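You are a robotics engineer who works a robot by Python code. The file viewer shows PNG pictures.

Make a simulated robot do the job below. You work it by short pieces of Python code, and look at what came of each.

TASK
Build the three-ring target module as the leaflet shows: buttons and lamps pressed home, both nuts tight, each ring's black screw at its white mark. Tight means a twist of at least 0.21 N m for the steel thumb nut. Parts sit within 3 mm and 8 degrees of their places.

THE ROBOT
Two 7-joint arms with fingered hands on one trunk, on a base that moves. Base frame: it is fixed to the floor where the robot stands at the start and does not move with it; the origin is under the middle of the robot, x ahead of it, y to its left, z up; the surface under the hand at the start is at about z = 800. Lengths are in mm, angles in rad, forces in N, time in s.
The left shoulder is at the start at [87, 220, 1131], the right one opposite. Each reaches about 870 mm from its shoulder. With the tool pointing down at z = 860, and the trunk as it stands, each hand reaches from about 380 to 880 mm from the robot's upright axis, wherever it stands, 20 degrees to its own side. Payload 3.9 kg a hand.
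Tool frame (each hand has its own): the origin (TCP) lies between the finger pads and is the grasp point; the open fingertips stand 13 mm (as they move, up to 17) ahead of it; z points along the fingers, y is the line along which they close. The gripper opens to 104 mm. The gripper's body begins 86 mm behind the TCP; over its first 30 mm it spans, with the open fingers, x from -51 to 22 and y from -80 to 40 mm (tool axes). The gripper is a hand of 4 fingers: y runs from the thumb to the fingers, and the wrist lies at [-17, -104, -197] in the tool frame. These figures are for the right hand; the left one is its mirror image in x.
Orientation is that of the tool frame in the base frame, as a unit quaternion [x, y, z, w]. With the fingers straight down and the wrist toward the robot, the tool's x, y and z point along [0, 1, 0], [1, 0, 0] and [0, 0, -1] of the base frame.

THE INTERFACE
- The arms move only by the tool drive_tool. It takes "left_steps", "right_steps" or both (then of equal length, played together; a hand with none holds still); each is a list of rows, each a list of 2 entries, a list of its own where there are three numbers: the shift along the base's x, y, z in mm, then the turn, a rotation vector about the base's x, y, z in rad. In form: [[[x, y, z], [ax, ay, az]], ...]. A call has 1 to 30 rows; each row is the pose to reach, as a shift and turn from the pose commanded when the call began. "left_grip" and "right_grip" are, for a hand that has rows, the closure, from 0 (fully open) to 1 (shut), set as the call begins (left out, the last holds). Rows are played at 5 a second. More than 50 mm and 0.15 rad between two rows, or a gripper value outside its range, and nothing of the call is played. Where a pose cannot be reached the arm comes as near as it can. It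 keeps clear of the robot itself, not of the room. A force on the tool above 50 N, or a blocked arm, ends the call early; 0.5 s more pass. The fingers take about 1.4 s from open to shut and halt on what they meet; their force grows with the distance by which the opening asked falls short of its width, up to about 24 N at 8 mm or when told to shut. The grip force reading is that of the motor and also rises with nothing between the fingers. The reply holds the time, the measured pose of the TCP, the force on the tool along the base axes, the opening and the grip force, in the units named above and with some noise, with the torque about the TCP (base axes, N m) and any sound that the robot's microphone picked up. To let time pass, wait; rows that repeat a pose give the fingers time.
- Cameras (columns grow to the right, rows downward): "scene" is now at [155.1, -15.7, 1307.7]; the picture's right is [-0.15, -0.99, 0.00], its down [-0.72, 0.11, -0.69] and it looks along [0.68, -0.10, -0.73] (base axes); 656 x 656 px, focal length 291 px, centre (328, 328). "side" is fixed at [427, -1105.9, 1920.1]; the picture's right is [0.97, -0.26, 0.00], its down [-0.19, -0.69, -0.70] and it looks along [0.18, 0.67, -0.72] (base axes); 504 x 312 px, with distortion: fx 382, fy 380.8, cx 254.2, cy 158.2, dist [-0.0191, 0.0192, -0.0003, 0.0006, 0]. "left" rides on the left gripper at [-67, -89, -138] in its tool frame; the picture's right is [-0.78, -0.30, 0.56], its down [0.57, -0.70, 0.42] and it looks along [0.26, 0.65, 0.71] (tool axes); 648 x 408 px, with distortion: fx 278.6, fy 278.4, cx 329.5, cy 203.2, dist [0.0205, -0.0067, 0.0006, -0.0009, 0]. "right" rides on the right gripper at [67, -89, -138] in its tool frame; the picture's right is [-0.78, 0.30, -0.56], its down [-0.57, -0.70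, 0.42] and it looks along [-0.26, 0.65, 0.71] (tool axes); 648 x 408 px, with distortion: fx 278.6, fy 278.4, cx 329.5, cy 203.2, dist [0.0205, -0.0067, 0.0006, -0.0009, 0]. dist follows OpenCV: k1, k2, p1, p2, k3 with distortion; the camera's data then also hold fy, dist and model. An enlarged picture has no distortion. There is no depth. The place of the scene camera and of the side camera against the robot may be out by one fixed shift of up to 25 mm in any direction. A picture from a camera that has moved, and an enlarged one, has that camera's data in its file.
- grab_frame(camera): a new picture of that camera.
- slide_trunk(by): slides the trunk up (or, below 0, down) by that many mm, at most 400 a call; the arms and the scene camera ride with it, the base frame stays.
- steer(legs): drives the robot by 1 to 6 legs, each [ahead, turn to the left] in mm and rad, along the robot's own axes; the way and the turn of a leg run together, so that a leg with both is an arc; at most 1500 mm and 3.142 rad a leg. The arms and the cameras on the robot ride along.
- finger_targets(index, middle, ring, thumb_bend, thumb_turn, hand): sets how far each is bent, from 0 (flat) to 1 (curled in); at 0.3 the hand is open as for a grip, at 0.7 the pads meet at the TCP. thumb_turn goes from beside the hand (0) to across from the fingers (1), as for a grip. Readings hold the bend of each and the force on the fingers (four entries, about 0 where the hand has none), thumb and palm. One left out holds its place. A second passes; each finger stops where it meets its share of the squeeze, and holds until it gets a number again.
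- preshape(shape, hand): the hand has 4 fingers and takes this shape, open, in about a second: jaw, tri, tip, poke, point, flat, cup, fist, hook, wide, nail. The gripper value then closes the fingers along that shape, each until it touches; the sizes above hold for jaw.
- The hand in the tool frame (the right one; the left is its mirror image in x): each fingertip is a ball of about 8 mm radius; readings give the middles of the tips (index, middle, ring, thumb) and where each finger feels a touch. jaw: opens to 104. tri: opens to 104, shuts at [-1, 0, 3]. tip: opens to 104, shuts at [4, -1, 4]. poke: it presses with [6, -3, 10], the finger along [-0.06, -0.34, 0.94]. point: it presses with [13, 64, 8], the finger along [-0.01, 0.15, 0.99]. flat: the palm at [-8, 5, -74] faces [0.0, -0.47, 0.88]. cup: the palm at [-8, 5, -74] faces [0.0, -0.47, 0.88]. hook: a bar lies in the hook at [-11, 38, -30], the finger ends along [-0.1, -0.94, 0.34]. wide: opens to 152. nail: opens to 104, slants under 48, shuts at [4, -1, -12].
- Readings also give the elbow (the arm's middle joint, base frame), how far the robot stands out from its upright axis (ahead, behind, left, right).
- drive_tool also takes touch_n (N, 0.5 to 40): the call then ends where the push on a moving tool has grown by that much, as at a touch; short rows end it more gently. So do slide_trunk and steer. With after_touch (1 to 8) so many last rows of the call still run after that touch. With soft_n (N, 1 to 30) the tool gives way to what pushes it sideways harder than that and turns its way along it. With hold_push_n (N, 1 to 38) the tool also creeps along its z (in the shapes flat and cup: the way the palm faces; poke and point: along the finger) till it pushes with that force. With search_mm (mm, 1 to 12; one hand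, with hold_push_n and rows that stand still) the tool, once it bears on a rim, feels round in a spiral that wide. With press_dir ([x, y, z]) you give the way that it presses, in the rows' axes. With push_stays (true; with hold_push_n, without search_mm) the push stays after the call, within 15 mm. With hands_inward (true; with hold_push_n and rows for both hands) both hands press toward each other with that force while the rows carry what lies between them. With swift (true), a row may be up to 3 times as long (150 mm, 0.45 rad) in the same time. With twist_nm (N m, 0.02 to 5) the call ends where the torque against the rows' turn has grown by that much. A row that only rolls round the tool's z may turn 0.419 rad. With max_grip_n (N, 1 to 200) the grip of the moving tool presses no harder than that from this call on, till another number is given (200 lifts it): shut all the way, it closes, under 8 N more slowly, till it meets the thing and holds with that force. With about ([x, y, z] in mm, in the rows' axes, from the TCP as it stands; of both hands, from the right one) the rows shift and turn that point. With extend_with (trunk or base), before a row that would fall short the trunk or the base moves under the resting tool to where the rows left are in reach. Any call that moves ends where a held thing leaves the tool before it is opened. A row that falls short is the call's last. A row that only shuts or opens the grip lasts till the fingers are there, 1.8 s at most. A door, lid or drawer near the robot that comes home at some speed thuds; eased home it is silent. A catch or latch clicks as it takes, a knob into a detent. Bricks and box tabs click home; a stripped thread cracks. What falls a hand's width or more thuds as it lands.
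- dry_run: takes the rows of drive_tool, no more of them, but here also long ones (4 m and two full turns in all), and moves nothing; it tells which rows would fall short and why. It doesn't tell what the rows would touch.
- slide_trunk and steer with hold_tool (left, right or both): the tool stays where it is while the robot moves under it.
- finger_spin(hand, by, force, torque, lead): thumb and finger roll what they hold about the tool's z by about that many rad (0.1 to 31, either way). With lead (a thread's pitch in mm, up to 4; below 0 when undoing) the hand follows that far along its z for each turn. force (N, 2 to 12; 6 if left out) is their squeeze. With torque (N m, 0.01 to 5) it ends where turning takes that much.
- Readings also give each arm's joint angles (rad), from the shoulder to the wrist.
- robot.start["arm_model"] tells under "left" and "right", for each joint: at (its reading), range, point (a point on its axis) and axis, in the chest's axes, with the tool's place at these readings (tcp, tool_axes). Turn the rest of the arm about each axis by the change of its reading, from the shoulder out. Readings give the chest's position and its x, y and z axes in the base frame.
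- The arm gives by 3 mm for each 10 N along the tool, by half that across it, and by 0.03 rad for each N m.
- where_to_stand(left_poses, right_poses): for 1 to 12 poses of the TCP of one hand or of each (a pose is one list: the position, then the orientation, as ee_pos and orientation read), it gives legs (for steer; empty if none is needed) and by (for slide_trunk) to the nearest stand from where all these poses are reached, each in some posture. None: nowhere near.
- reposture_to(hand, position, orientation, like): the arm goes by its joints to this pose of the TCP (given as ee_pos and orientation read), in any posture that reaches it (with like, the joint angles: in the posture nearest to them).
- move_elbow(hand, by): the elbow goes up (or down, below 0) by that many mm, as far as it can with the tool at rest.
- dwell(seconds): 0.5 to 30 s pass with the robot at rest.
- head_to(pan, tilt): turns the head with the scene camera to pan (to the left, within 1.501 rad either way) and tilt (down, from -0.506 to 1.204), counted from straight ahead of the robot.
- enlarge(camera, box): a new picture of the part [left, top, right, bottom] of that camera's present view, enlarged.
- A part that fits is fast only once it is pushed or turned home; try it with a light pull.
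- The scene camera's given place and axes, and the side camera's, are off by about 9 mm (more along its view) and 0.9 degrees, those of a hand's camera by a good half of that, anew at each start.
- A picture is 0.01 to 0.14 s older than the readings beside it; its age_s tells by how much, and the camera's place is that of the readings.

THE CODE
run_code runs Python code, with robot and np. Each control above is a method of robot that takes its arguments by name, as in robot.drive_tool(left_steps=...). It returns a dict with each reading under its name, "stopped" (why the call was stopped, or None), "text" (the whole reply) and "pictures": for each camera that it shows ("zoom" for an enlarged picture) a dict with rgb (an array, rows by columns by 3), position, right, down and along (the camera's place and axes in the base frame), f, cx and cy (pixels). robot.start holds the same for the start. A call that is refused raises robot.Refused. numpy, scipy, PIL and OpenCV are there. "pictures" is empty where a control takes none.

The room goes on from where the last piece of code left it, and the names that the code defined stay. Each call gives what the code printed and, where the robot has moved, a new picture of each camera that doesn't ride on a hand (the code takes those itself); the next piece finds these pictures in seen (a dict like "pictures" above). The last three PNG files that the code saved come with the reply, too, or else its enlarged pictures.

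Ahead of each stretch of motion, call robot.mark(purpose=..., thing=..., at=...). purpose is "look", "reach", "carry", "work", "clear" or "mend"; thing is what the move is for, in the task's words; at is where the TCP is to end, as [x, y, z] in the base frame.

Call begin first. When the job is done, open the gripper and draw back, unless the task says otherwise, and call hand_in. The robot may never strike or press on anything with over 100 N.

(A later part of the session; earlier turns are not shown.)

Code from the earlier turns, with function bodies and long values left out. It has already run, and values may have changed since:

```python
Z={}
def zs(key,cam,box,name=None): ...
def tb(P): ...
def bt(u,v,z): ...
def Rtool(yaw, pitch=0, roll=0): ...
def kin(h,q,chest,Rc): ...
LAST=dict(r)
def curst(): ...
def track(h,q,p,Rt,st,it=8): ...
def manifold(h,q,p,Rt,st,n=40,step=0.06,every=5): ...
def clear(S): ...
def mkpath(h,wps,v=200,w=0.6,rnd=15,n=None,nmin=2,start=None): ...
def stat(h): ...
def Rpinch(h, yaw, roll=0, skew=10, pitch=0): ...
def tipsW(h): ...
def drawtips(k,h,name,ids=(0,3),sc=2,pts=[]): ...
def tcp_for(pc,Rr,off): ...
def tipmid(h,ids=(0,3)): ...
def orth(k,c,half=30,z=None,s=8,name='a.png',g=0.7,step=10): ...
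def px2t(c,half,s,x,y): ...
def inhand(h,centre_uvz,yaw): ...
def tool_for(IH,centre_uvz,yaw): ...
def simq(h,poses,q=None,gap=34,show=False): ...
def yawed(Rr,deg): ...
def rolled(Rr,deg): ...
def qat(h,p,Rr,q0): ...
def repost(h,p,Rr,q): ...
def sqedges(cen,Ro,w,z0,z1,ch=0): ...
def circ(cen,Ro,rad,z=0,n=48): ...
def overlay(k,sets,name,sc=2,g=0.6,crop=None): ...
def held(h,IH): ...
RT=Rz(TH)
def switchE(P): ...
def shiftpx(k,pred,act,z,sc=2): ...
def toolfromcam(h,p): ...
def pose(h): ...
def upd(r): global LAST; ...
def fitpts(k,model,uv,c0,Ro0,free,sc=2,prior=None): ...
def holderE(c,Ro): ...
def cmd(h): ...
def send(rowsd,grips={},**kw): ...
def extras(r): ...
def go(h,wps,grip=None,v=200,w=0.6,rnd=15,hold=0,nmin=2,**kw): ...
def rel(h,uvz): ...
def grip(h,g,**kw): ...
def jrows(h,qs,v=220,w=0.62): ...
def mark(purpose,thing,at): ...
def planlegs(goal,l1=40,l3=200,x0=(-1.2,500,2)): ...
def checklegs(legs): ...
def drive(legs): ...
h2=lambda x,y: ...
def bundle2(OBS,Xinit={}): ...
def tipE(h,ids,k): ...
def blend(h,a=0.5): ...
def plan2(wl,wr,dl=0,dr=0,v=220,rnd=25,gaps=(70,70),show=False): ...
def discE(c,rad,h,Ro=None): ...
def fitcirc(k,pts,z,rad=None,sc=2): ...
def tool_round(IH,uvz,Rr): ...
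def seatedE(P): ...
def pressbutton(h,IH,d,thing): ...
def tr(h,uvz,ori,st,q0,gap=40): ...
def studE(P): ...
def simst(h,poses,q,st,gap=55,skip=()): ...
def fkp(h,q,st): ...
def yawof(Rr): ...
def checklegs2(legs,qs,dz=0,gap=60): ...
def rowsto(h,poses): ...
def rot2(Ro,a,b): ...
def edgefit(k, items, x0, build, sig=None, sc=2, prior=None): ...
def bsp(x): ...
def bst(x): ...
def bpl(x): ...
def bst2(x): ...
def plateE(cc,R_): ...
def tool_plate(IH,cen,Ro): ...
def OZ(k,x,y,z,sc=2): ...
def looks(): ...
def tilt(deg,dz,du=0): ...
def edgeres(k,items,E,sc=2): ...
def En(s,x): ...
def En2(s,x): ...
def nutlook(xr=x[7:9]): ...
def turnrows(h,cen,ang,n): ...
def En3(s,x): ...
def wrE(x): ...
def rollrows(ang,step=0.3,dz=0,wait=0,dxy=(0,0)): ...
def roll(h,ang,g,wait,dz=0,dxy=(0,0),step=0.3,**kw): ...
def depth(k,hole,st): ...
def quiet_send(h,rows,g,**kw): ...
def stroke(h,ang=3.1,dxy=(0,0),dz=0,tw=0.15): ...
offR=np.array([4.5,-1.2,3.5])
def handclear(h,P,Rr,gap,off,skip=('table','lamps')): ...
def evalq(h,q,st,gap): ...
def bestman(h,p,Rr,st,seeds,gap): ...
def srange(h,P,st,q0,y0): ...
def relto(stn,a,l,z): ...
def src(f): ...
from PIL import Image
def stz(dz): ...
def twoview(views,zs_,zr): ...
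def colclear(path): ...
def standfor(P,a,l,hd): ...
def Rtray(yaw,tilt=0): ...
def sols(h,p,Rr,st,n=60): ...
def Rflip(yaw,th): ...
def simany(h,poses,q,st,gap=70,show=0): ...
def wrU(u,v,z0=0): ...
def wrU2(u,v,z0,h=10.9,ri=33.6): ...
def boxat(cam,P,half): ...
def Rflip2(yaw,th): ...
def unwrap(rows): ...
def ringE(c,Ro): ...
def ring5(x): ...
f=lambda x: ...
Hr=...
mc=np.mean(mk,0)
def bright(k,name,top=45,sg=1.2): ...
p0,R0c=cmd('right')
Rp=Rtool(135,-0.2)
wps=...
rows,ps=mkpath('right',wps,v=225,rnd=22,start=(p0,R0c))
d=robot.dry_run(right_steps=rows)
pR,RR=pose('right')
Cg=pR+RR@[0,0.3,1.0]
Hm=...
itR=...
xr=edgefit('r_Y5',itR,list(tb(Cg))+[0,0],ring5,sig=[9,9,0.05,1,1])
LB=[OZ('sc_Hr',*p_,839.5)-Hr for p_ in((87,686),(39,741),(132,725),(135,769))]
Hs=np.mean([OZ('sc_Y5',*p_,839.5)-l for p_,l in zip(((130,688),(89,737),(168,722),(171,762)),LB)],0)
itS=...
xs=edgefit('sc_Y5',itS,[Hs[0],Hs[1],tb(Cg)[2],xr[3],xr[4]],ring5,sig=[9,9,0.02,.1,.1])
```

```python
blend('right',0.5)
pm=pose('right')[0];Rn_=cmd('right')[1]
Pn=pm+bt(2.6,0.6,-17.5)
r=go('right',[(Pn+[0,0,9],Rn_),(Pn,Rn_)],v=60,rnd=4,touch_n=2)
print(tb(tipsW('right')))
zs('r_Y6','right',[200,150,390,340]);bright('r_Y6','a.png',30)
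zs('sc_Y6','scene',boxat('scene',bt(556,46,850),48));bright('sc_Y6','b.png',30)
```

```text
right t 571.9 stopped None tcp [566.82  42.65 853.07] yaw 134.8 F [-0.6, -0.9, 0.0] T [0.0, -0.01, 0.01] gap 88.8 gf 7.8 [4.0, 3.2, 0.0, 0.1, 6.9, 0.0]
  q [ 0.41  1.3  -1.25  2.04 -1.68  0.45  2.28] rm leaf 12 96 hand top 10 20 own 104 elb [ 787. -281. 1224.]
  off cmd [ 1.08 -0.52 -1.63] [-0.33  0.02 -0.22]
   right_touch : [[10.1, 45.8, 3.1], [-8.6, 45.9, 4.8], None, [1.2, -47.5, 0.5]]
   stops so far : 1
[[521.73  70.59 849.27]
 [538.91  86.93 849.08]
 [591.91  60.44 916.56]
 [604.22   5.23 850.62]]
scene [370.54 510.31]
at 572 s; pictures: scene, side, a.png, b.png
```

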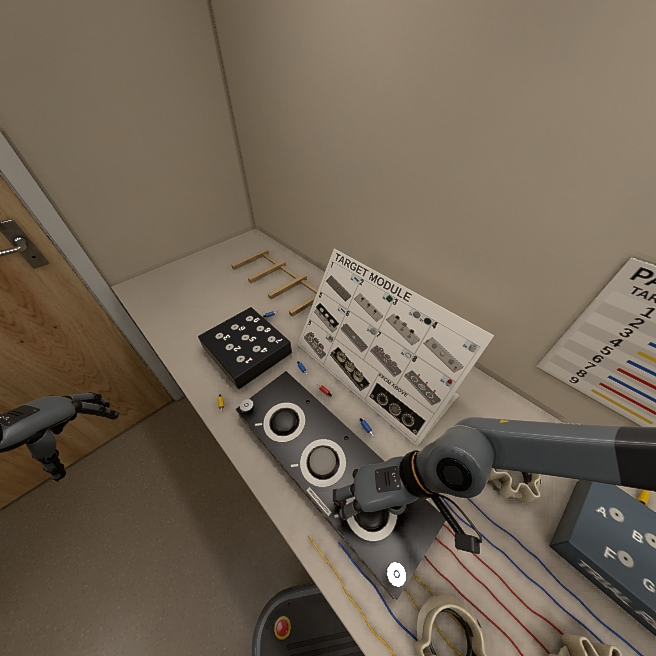

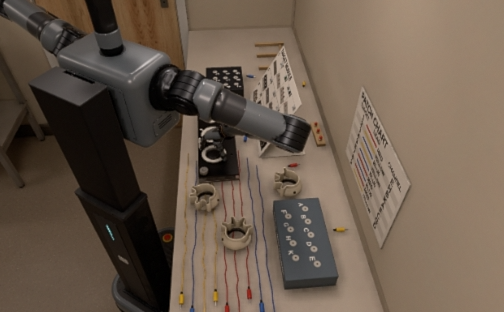

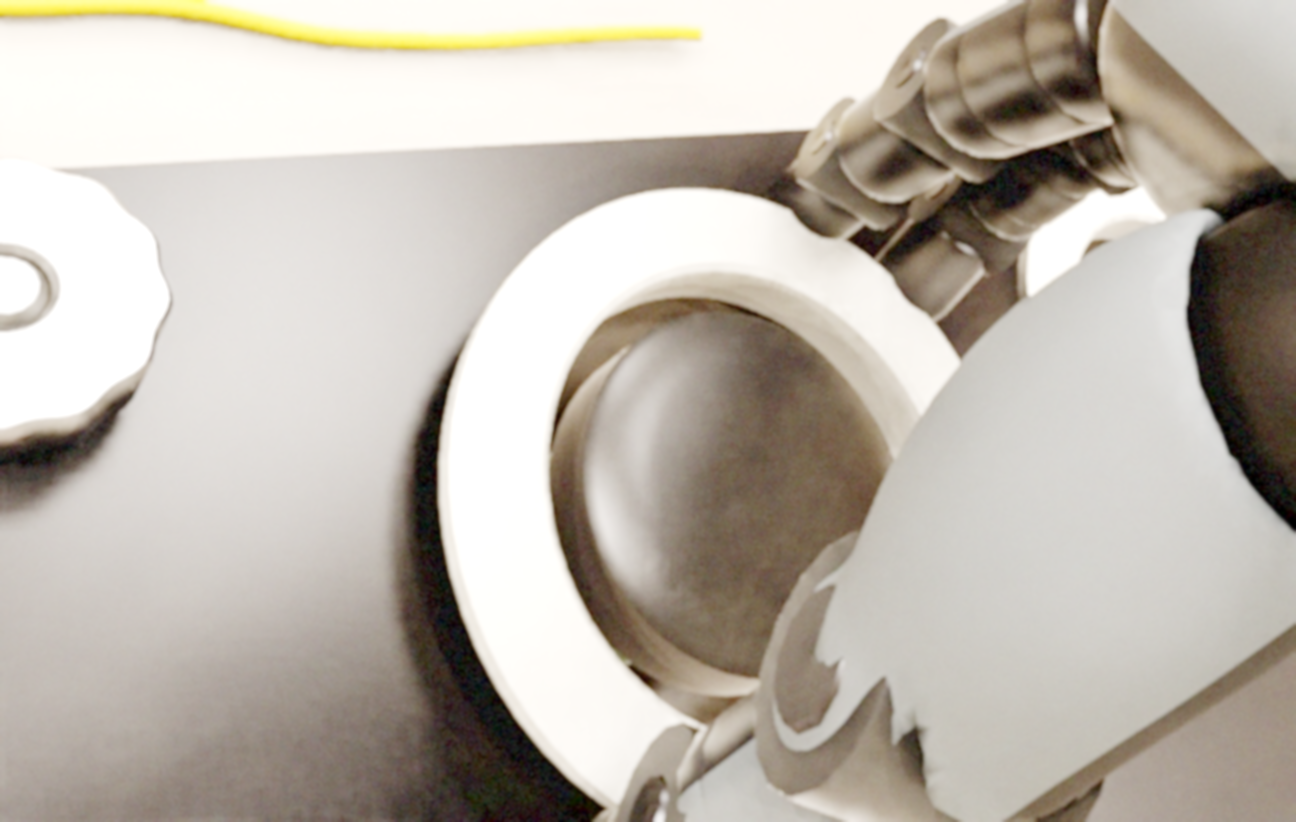

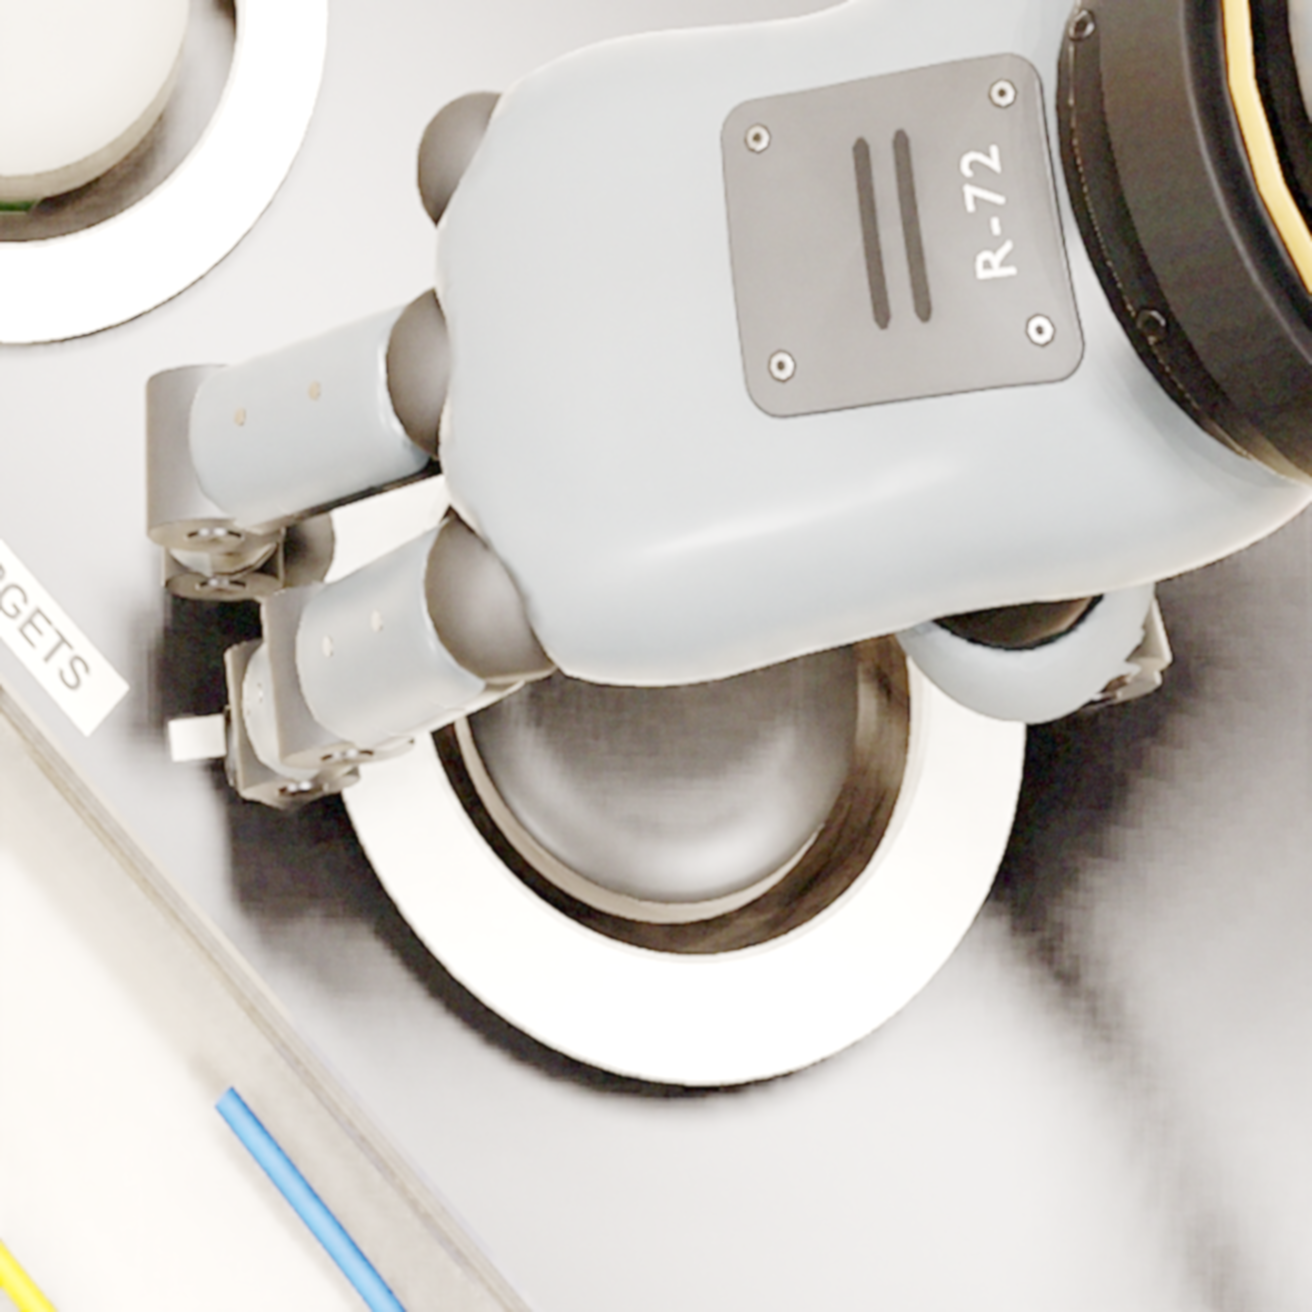

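```python
Hs=np.mean([OZ('sc_Y6',*p_,839.5)-l for p_,l in zip(((129,687),(88,736),(167,721),(170,761)),LB)],0)
itS=[('o',[(343,798),(385,885),(460,980),(560,1046),(705,1085),(845,1045),(950,948),(1010,835),(1025,735)]),('i',[(432,762),(477,845),(562,922),(690,962),(795,937),(873,862),(917,760)]),('ib',[(910,690)])]
xs=edgefit('sc_Y6',itS,[Hs[0],Hs[1],851.5,0,0],ring5,sig=[9,9,0.02,1,1]);off=xs[:2]-Hs[:2];print(xs,off)
if np.linalg.norm(off)<1.3:
    mark('clear','white ring',pose('right')[0]+[0,0,20])
    dx=bt(*(-0.7*off),0)[:2]
    rows=[[[float(dx[0]),float(dx[1]),dz],[0,0,0]] for dz in(0.3,0.3,0.3,4,12,22)]
    r=send({'right':rows},{'right':0.0})
    zs('sc_Y7','scene',boxat('scene',bt(556,46,850),48));bright('sc_Y7','b.png',40)
    zs('r_Y7','right',[200,170,390,360]);bright('r_Y7','a.png',40)
```

```text
rms px 2.41
[556.88  46.52 851.5   -0.4   -1.45] [1.69 0.42]
at 572 s; pictures: none, as the robot has not moved
```

```python
rows=[[list(map(float,bt(-1.6,-0.4,0.2))),[0,0,0]]]*2
r=send({'right':rows})
zs('sc_Y6b','scene',boxat('scene',bt(556,46,850),48));bright('sc_Y6b','b.png',30)
```

```text
right t 572.4 stopped None tcp [564.1   42.23 852.89] yaw 134.8 F [1.0, -0.3, -0.8] T [-0.03, -0.01, 0.02] gap 88.2 gf 7.9 [4.2, 3.3, 0.0, 0.0, 7.3, 0.1]
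  q [ 0.41  1.3  -1.25  2.04 -1.69  0.45  2.29] rm leaf 12 98 hand top 10 20 own 103 elb [ 787. -280. 1224.]
  off cmd [-0.04 -0.54 -2.  ] [-0.16 -0.06 -0.23]
   right_touch : [[10.4, 46.4, 3.1], [-9.2, 45.5, 4.2], None, [0.9, -47.0, 1.3]]
   stops so far : 1
scene [370.52 510.23]
at 572 s; pictures: scene, side, b.png
```

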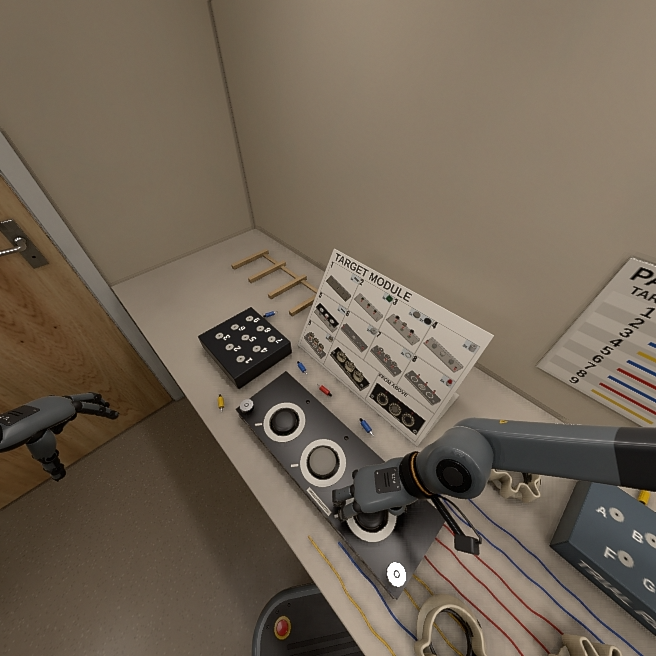

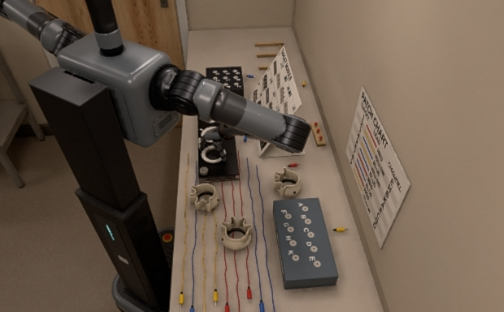

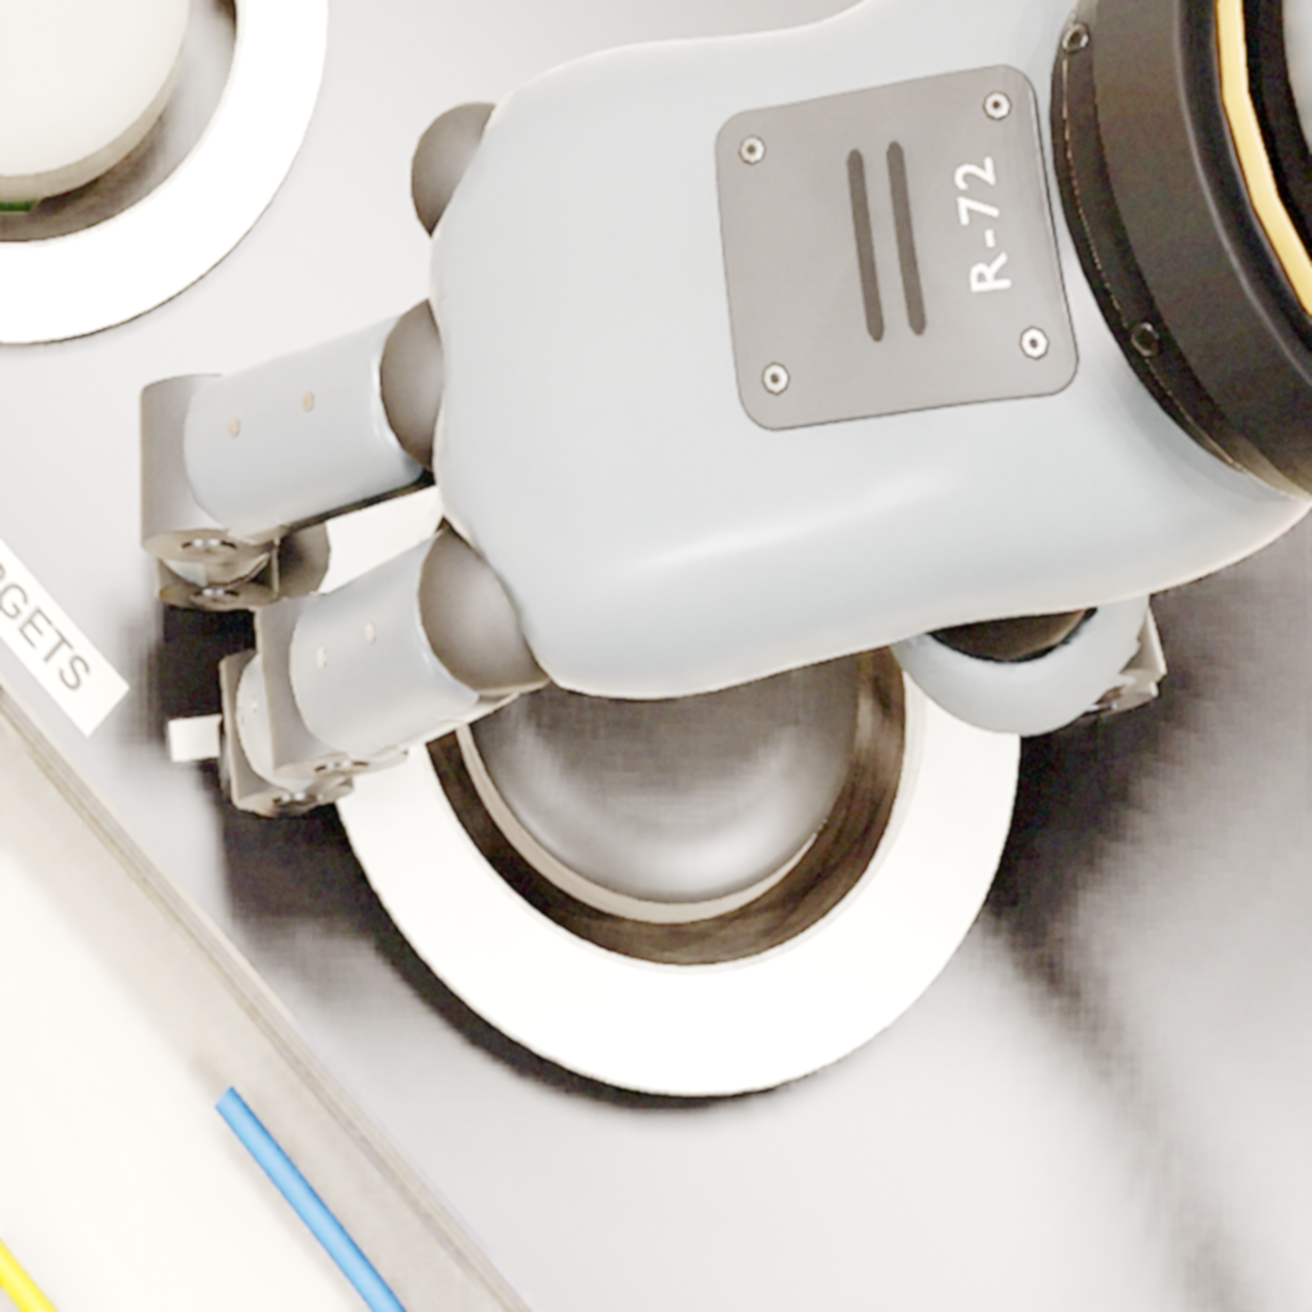

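```python
mark('clear','white ring',pose('right')[0]+[0,0,30])
rows=[[[0,0,dz],[0,0,0]] for dz in(0,0,0,4,14,26,34)]
r=send({'right':rows},{'right':0.0})
zs('sc_Y7','scene',boxat('scene',bt(556,46,850),48));bright('sc_Y7','b.png',40)
zs('r_Y7','right',[200,180,390,370]);bright('r_Y7','a.png',40)
r_=robot.grab_frame(camera='scene');Z['sc_full']=r_['pictures']['scene']
zs('sc_leaf8','scene',[400,360,460,420]);overlay('sc_leaf8',[],'c.png',g=0.8)
```

```text
right t 579.0 stopped None tcp [563.61  42.55 887.96] yaw 134.9 F [-0.8, 0.0, -0.4] T [-0.02, 0.04, -0.02] gap 97.6 gf 0.0 [0.0, 0.1, 0.0, 0.0, 0.0, 0.0]
  q [ 0.43  1.37 -1.21  2.14 -1.69  0.48  2.36] rm leaf 12 113 hand top 10 54 own 85 elb [ 791. -286. 1244.]
  off cmd [-0.53 -0.23 -0.94] [-0.13 -0.06 -0.12]
   stops so far : 1
scene [370.51 510.31]
at 584 s; pictures: scene, side, b.png, a.png, c.png
```

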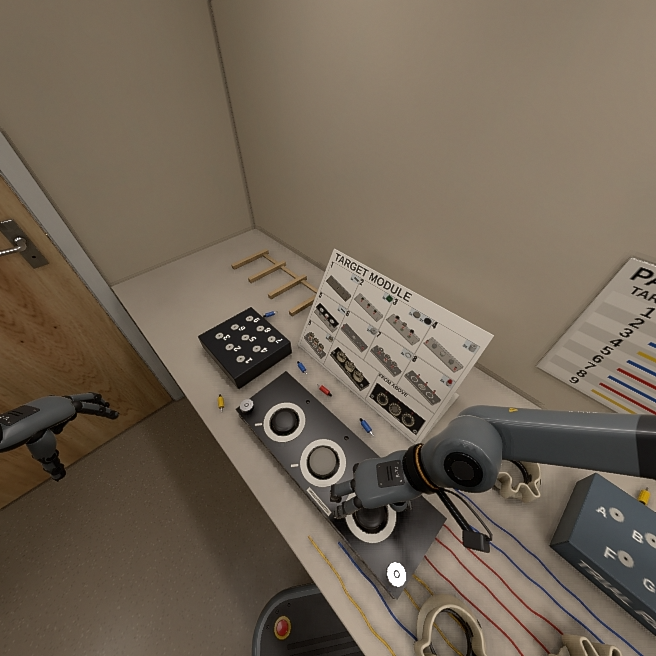

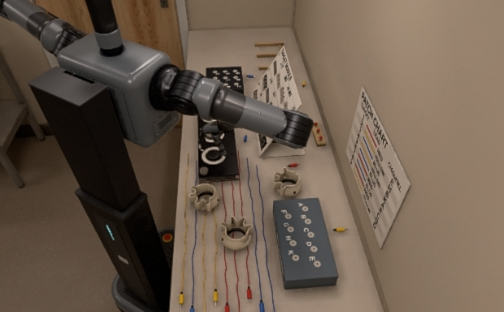

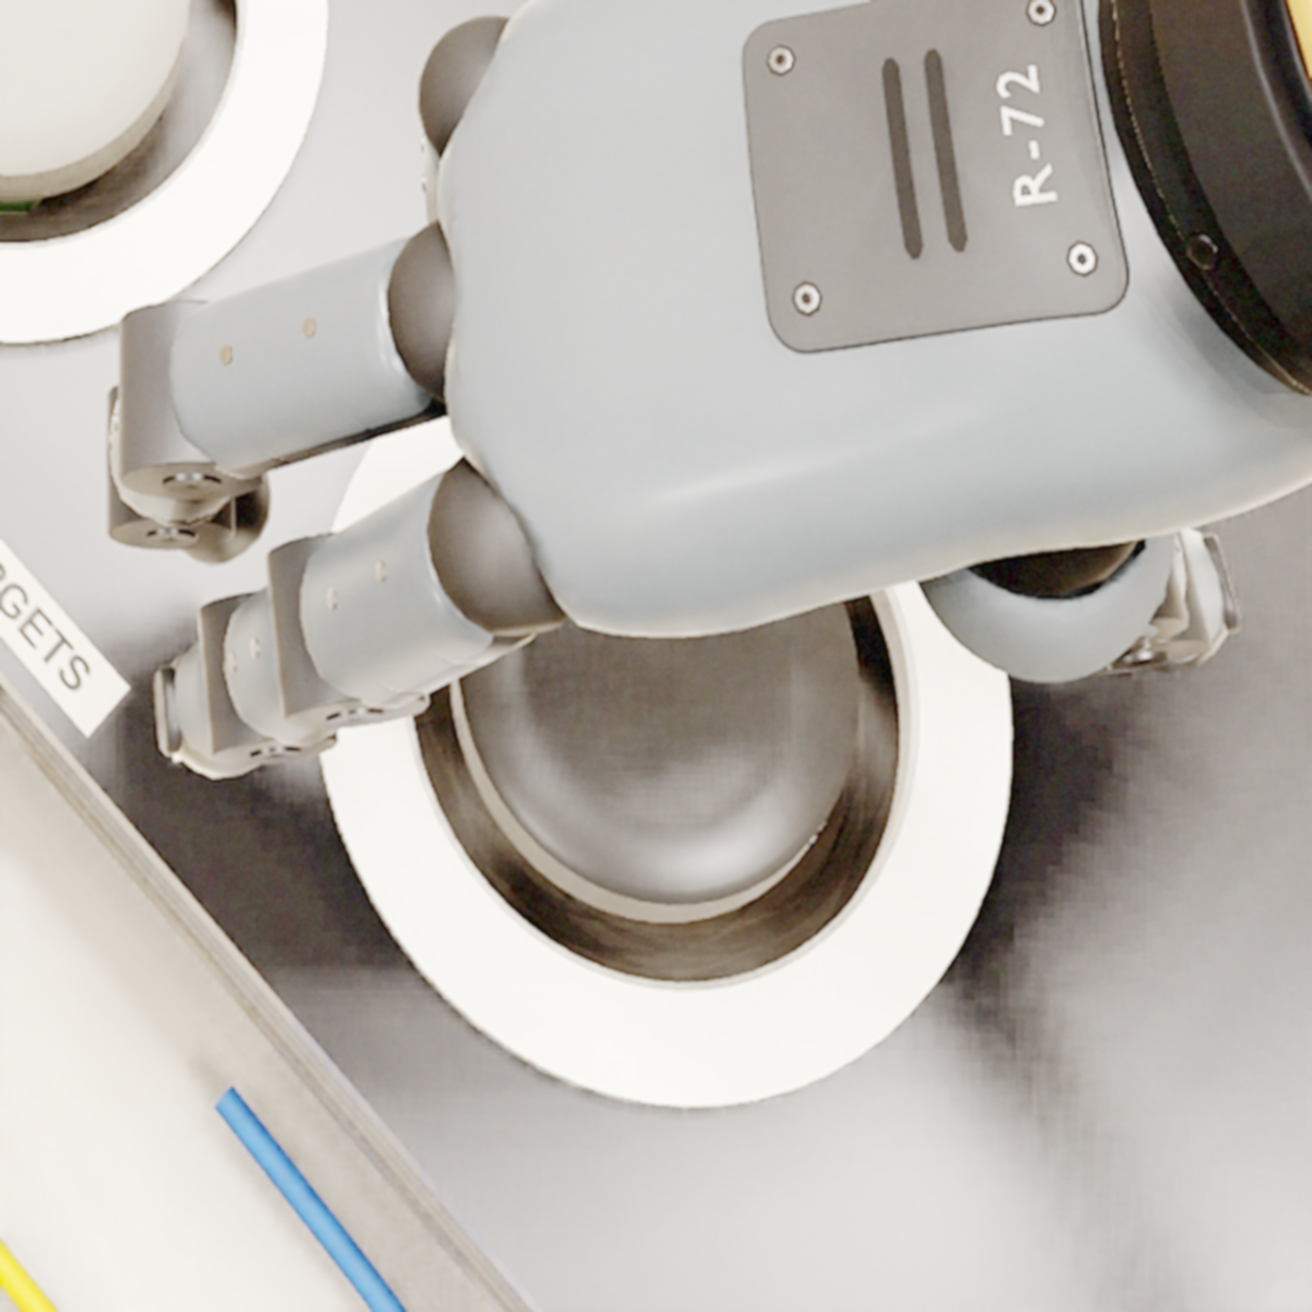

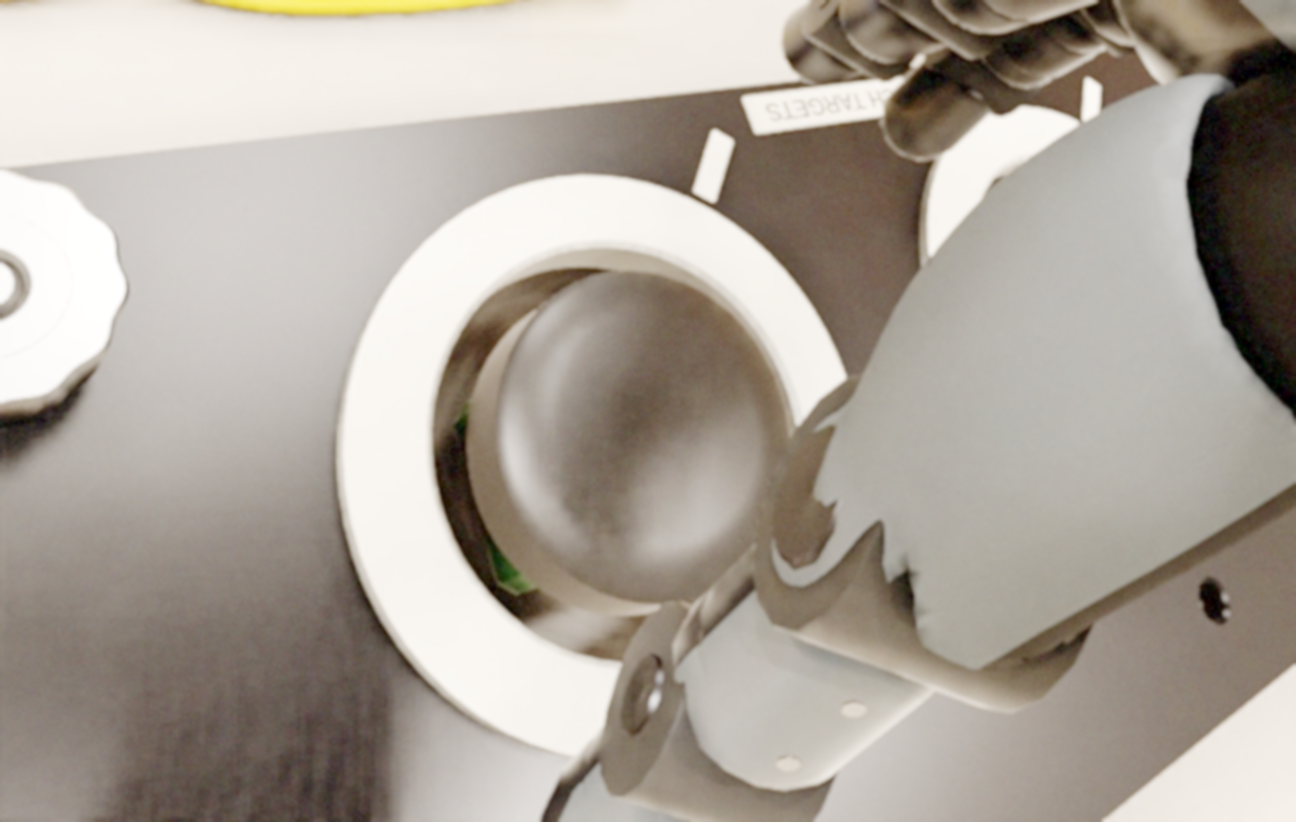

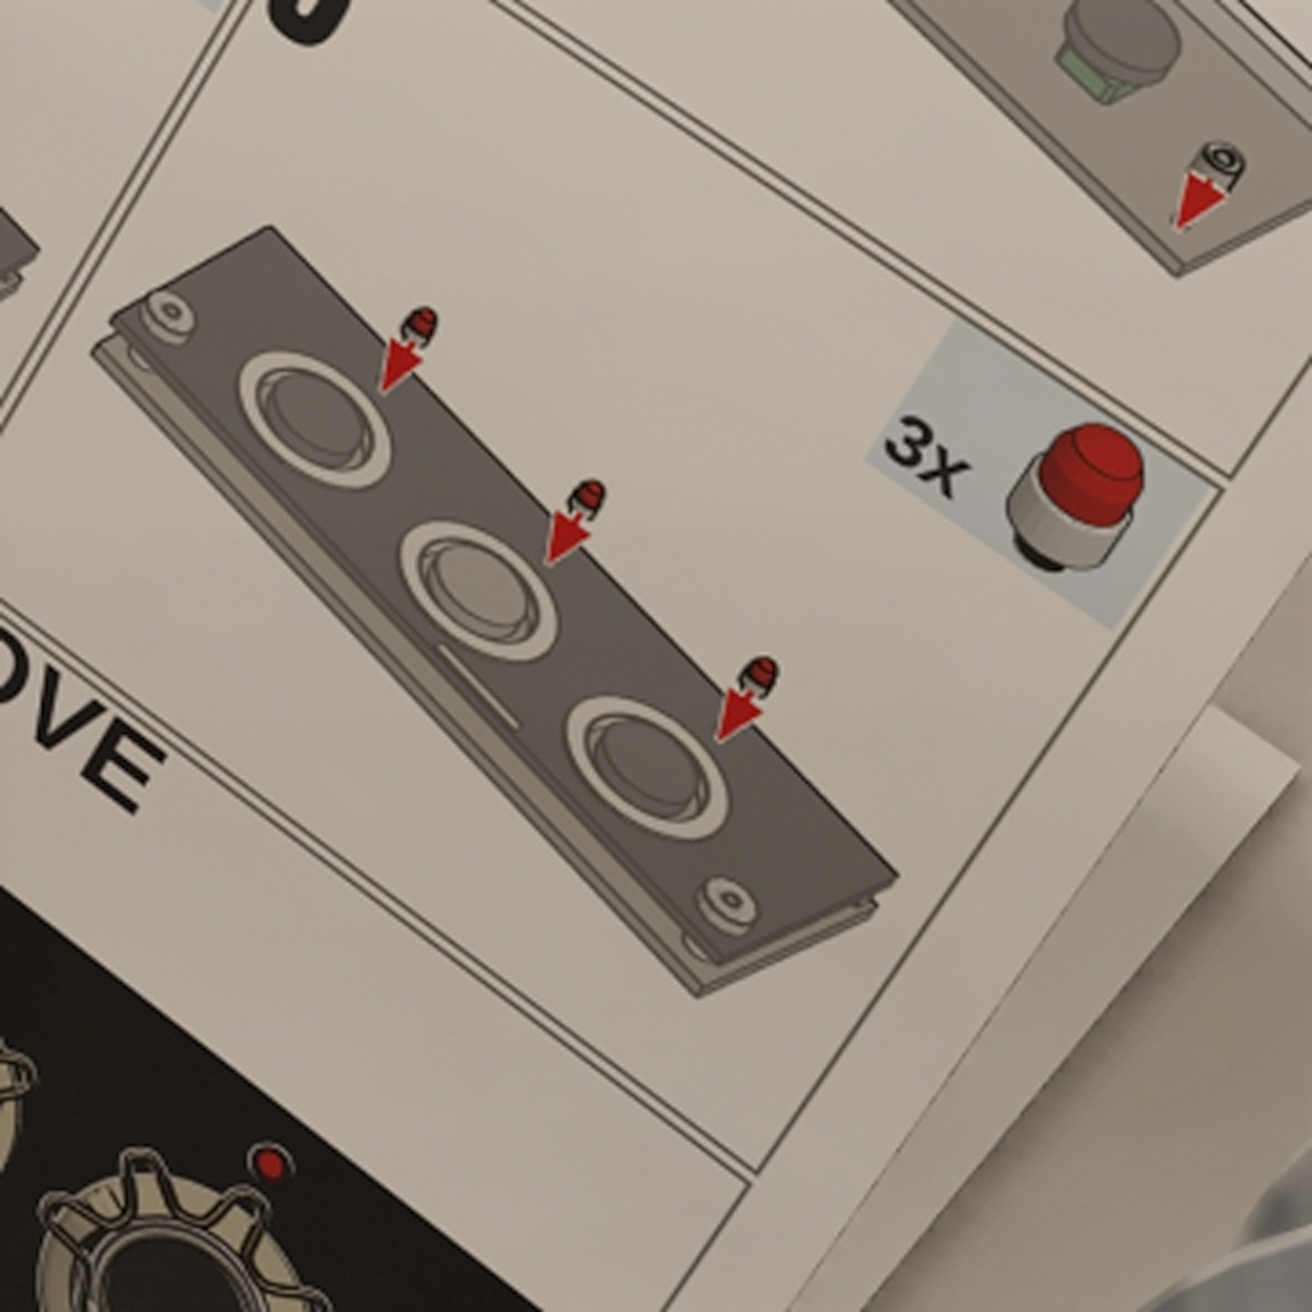

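```python
Hs=np.mean([OZ('sc_Y7',*p_,839.5)-l for p_,l in zip(((130,688),(89,737)),LB)],0)
pts=[(323,760),(345,845),(410,965),(510,1054),(680,1107),(830,1075),(935,985),(998,860),(1013,740)]
for z in(842.5,846): print(z,tb(fitcirc('sc_Y7',pts,z))[:2]-Hs[:2])
Hq=np.mean([OZ('r_Y7',*p_,839.5) for p_ in((710,128),(735,140),(716,204),(693,191))],0)-mc
pts=[(337,460),(355,350),(420,245),(500,190),(580,173),(680,193),(770,262),(843,375)]
for z in(842.5,846): print(z,tb(fitcirc('r_Y7',pts,z))[:2]-Hq[:2])
def lampE(u,v,z0,Ro=None):
    Ro=RT if Ro is None else Ro;c_=bt(u,v,z0)
    return dict(b0=circ(c_,Ro,7.5,0),b1=circ(c_,Ro,7.5,LH[0]),d0=circ(c_,Ro,6.2,LH[0]),d1=circ(c_,Ro,6.2,LH[1]),d2=circ(c_,Ro,4.2,LH[2]))
LH=[9,16,20]
LP=np.array([[1013,113.7],[1013,158.6],[1013,203.5]])
overlay('r_lampA',[sum([list(lampE(*p_,815).values()) for p_ in LP],[])],'a.png',g=0.7,crop=(450,60,950,760))
Image.open('a.png').resize((1000,1400),Image.LANCZOS).save('a.png')
best=[]
for yw in range(95,145,5):
    for ro in range(-45,-10,5):
        for pi in(0,):
            c=[handclear('right',bt(*p_,827.5),Rpinch('right',yw,ro),34,offR) for p_ in LP];best.append((min(x[0] for x in c),yw,ro,c))
for b_ in sorted(best,key=lambda x:-x[0])[:14]: print(b_)
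```

```text
circle [555.47  45.49 842.5 ] free r 47.3 rms 0.28
842.5 [ 0.22 -0.3 ]
circle [554.69  45.3  846.  ] free r 47.0 rms 0.28
846 [-0.57 -0.49]
circle [564.98  39.95 842.5 ] free r 48.1 rms 0.35
842.5 [ 0.98 -1.31]
circle [565.25  37.94 846.  ] free r 47.2 rms 0.34
846 [ 1.25 -3.33]
(32, 115, -35, [(32, 'wall', 17), (32, 'wall', 17), (32, 'wall', 17)])
(32, 120, -35, [(32, 'wall', 17), (32, 'wall', 17), (32, 'wall', 17)])
(32, 125, -35, [(32, 'wall', 10), (32, 'wall', 10), (32, 'wall', 10)])
(28, 115, -30, [(28, 'wall', 17), (28, 'wall', 17), (28, 'wall', 17)])
(28, 120, -30, [(28, 'wall', 17), (28, 'wall', 17), (28, 'wall', 17)])
(27, 120, -40, [(27, 'prop', 11), (27, 'prop', 11), (27, 'prop', 11)])
(27, 130, -40, [(29, 'prop', 11), (27, 'prop', 11), (27, 'prop', 11)])
(26, 125, -40, [(27, 'prop', 11), (26, 'prop', 11), (26, 'prop', 11)])
(24, 110, -35, [(32, 'wall', 17), (31, 'leaf', 18), (24, 'prop', 6)])
(23, 115, -40, [(23, 'r3', 6), (28, 'prop', 11), (28, 'prop', 11)])
(23, 115, -25, [(23, 'wall', 17), (23, 'wall', 17), (23, 'wall', 17)])
(23, 125, -30, [(23, 'wall', 18), (23, 'wall', 18), (23, 'wall', 18)])
(22, 130, -35, [(22, 'wall', 18), (22, 'wall', 18), (22, 'wall', 18)])
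(22, 135, -45, [(27, 'wall', 18), (22, 'prop', 11), (22, 'prop', 11)])
at 584 s; pictures: a.png
```

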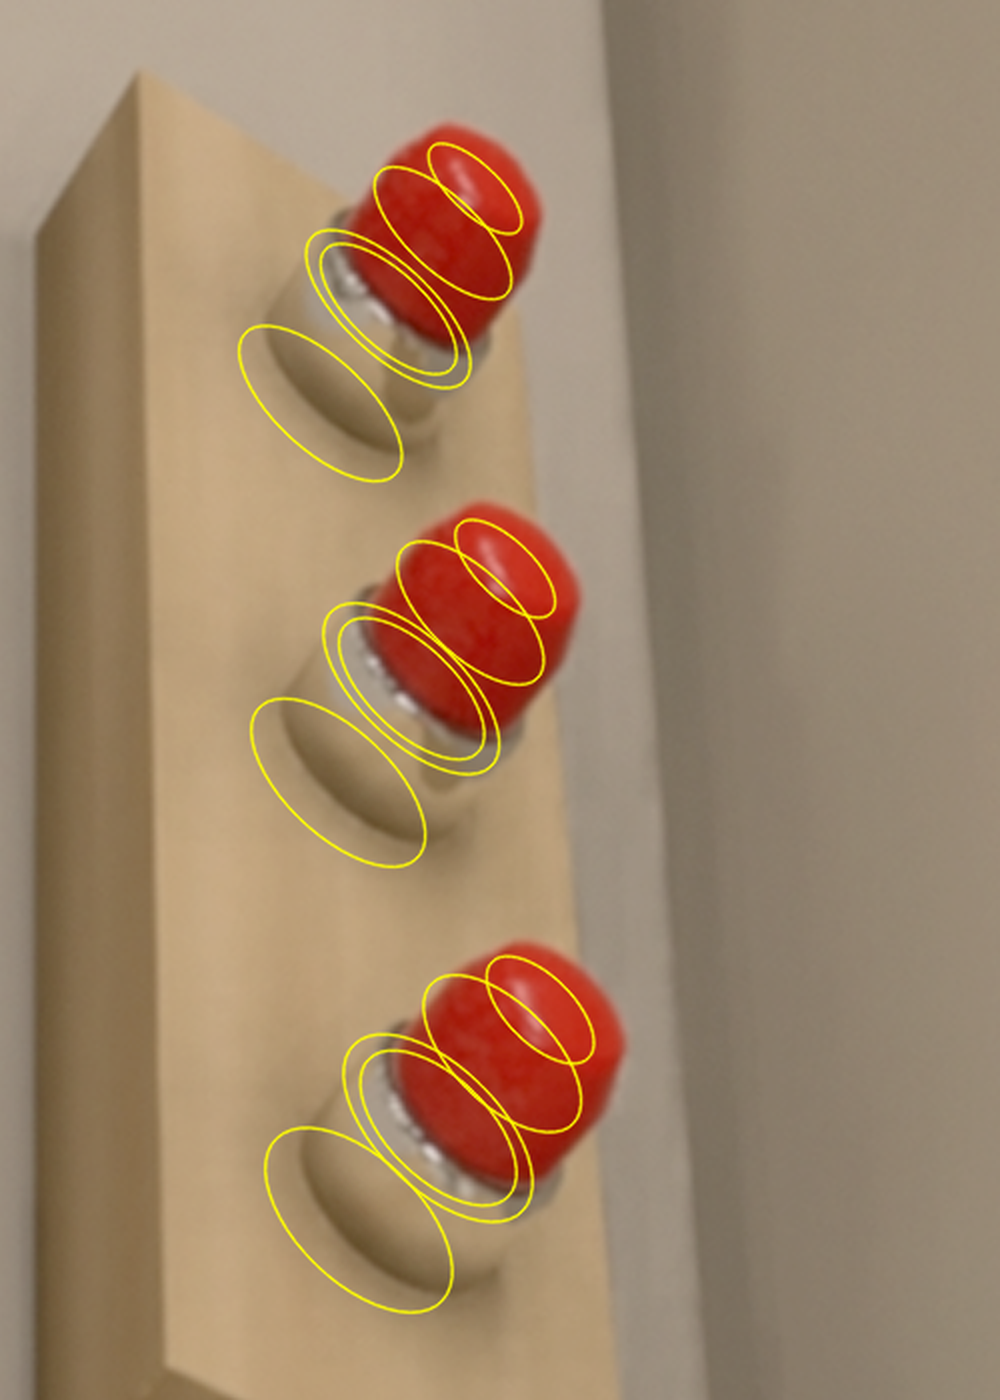

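```python
LP=np.array([[1014,113.7],[1014,158.6],[1014,203.5]])
RLp=Rpinch('right',119,-34)
for p_ in LP:
    P_=tcp_for(bt(*p_,828.5),RLp,offR)
    q,e=track('right',np.array([0.8,1.3,-1.45,1.3,0.25,0.15,0.45]),P_,RLp,curst(),40);print(p_,tb(P_),e)
    for qq in manifold('right',q,P_,RLp,curst(),n=24,step=0.12,every=3):
        J=kin('right',qq,*curst())[0];print('   ',qq,evalq('right',qq,curst(),34),tb(J[3]).round())
```

```text
[1014.   113.7] [1015.46  114.97  834.  ] 2.1040289965481688e-13
    [ 1.29  1.06 -2.47  1.35  1.75  0.6  -0.54] (30, 'wall', 33, 228, 0.1) [ 814. -127. 1298.]
    [ 1.16  1.16 -2.21  1.36  1.61  0.47 -0.57] (30, 'wall', 33, 235, 0.35) [ 817. -162. 1287.]
    [ 1.    1.22 -1.95  1.36  1.46  0.37 -0.56] (30, 'wall', 33, 240, 0.61) [ 815. -190. 1271.]
    [ 0.84  1.24 -1.72  1.36  1.28  0.29 -0.5 ] (30, 'wall', 33, 242, 0.85) [ 810. -213. 1253.]
    [ 0.7   1.24 -1.52  1.34  1.05  0.24 -0.37] (30, 'wall', 33, 243, 1.04) [ 804. -229. 1236.]
    [ 0.59  1.22 -1.38  1.3   0.8   0.22 -0.19] (30, 'wall', 33, 241, 1.18) [ 797. -239. 1221.]
    [ 0.51  1.19 -1.27  1.26  0.54  0.23  0.01] (30, 'wall', 33, 239, 1.22) [ 791. -246. 1208.]
    [ 0.45  1.16 -1.17  1.2   0.28  0.25  0.21] (30, 'wall', 33, 237, 1.17) [ 784. -251. 1195.]
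    [ 0.39  1.12 -1.05  1.14  0.01  0.28  0.41] (30, 'wall', 33, 233, 1.11) [ 777. -254. 1182.]
    [ 0.33  1.07 -0.92  1.08 -0.25  0.33  0.58] (30, 'wall', 33, 228, 1.05) [ 769. -256. 1168.]
    [ 0.28  1.01 -0.76  1.03 -0.51  0.38  0.74] (30, 'wall', 33, 221, 0.99) [ 759. -256. 1152.]
    [ 0.24  0.93 -0.59  0.98 -0.78  0.45  0.86] (30, 'wall', 33, 213, 0.95) [ 748. -254. 1136.]
    [ 0.2   0.84 -0.39  0.95 -1.03  0.54  0.95] (30, 'wall', 33, 202, 0.92) [ 735. -249. 1119.]
    [ 0.18  0.74 -0.18  0.93 -1.28  0.63  1.01] (30, 'wall', 33, 188, 0.89) [ 719. -241. 1101.]
    [ 0.18  0.62  0.04  0.92 -1.52  0.73  1.03] (30, 'wall', 33, 171, 0.89) [ 703. -227. 1084.]
    [ 0.19  0.5   0.26  0.93 -1.75  0.84  1.02] (30, 'wall', 33, 152, 0.89) [ 686. -209. 1069.]
[1014.   158.6] [1015.46  159.87  834.  ] 5.062545844763083e-13
    [ 1.31  0.93 -2.49  1.25  1.81  0.58 -0.49] (2, 'leaf', 10, 218, 0.07) [ 805.  -94. 1289.]
    [ 1.2   1.04 -2.24  1.26  1.67  0.45 -0.53] (3, 'leaf', 12, 226, 0.33) [ 812. -128. 1279.]
    [ 1.06  1.11 -1.98  1.27  1.51  0.34 -0.54] (3, 'leaf', 12, 231, 0.58) [ 813. -157. 1263.]
    [ 0.91  1.14 -1.75  1.27  1.31  0.25 -0.48] (6, 'leaf', 12, 233, 0.82) [ 810. -180. 1244.]
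    [ 0.79  1.14 -1.57  1.25  1.07  0.2  -0.34] (15, 'leaf', 12, 233, 0.99) [ 805. -195. 1227.]
    [ 0.7   1.12 -1.45  1.21  0.81  0.19 -0.15] (28, 'leaf', 12, 232, 1.11) [ 799. -204. 1213.]
    [ 0.63  1.1  -1.36  1.16  0.54  0.2   0.06] (30, 'wall', 33, 229, 1.13) [ 794. -210. 1201.]
    [ 0.57  1.07 -1.26  1.11  0.28  0.23  0.26] (30, 'wall', 33, 226, 1.07) [ 788. -214. 1189.]
    [ 0.52  1.04 -1.15  1.05  0.01  0.26  0.45] (30, 'wall', 33, 222, 1.01) [ 782. -217. 1176.]
    [ 0.47  0.99 -1.02  0.99 -0.25  0.31  0.63] (30, 'wall', 33, 217, 0.95) [ 774. -218. 1163.]
    [ 0.41  0.94 -0.86  0.93 -0.52  0.36  0.78] (30, 'wall', 33, 211, 0.9) [ 765. -218. 1149.]
    [ 0.37  0.87 -0.68  0.89 -0.78  0.43  0.89] (30, 'wall', 33, 203, 0.85) [ 754. -217. 1134.]
    [ 0.33  0.79 -0.48  0.85 -1.04  0.51  0.98] (30, 'wall', 33, 192, 0.82) [ 742. -212. 1119.]
    [ 0.3   0.7  -0.26  0.83 -1.29  0.59  1.03] (30, 'wall', 33, 180, 0.8) [ 728. -205. 1104.]
    [ 0.29  0.59 -0.03  0.82 -1.53  0.69  1.05] (30, 'wall', 33, 165, 0.79) [ 713. -194. 1089.]
    [ 0.3   0.48  0.2   0.83 -1.77  0.78  1.04] (30, 'wall', 33, 148, 0.79) [ 697. -178. 1077.]
[1014.   203.5] [1015.46  204.77  834.  ] 2.8985728902469626e-13
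    [ 1.25  0.89 -2.34  1.13  1.73  0.46 -0.44] (-28, 'leaf', 9, 213, 0.23) [ 800.  -86. 1270.]
    [ 1.13  0.97 -2.08  1.14  1.56  0.34 -0.46] (-21, 'leaf', 9, 219, 0.48) [ 805. -115. 1256.]
    [ 1.    1.01 -1.85  1.14  1.35  0.25 -0.42] (-14, 'leaf', 10, 222, 0.72) [ 805. -138. 1238.]
    [ 0.89  1.02 -1.67  1.12  1.1   0.2  -0.29] (-7, 'leaf', 10, 222, 0.89) [ 802. -154. 1221.]
    [ 0.81  1.01 -1.56  1.08  0.83  0.19 -0.1 ] (4, 'leaf', 10, 220, 1.01) [ 797. -164. 1207.]
    [ 0.75  0.99 -1.46  1.03  0.56  0.2   0.11] (15, 'leaf', 10, 218, 1.0) [ 792. -169. 1195.]
    [ 0.69  0.97 -1.37  0.98  0.3   0.23  0.31] (26, 'leaf', 10, 214, 0.94) [ 787. -173. 1183.]
    [ 0.64  0.93 -1.25  0.91  0.03  0.26  0.5 ] (30, 'wall', 33, 210, 0.88) [ 781. -175. 1171.]
    [ 0.59  0.89 -1.11  0.85 -0.24  0.31  0.66] (30, 'wall', 33, 204, 0.82) [ 773. -176. 1159.]
    [ 0.54  0.84 -0.94  0.79 -0.51  0.37  0.8 ] (30, 'wall', 33, 198, 0.76) [ 765. -175. 1146.]
    [ 0.5   0.78 -0.75  0.75 -0.78  0.43  0.9 ] (30, 'wall', 33, 190, 0.71) [ 756. -173. 1134.]
    [ 0.46  0.71 -0.54  0.71 -1.04  0.5   0.97] (30, 'wall', 33, 181, 0.68) [ 745. -169. 1121.]
    [ 0.44  0.64 -0.32  0.69 -1.29  0.57  1.01] (30, 'wall', 33, 170, 0.66) [ 733. -162. 1109.]
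    [ 0.43  0.55 -0.08  0.68 -1.54  0.65  1.03] (30, 'wall', 33, 159, 0.65) [ 721. -153. 1099.]
    [ 0.43  0.45  0.16  0.69 -1.77  0.73  1.02] (30, 'wall', 33, 146, 0.65) [ 708. -142. 1089.]
at 584 s; pictures: none, as the robot has not moved
```

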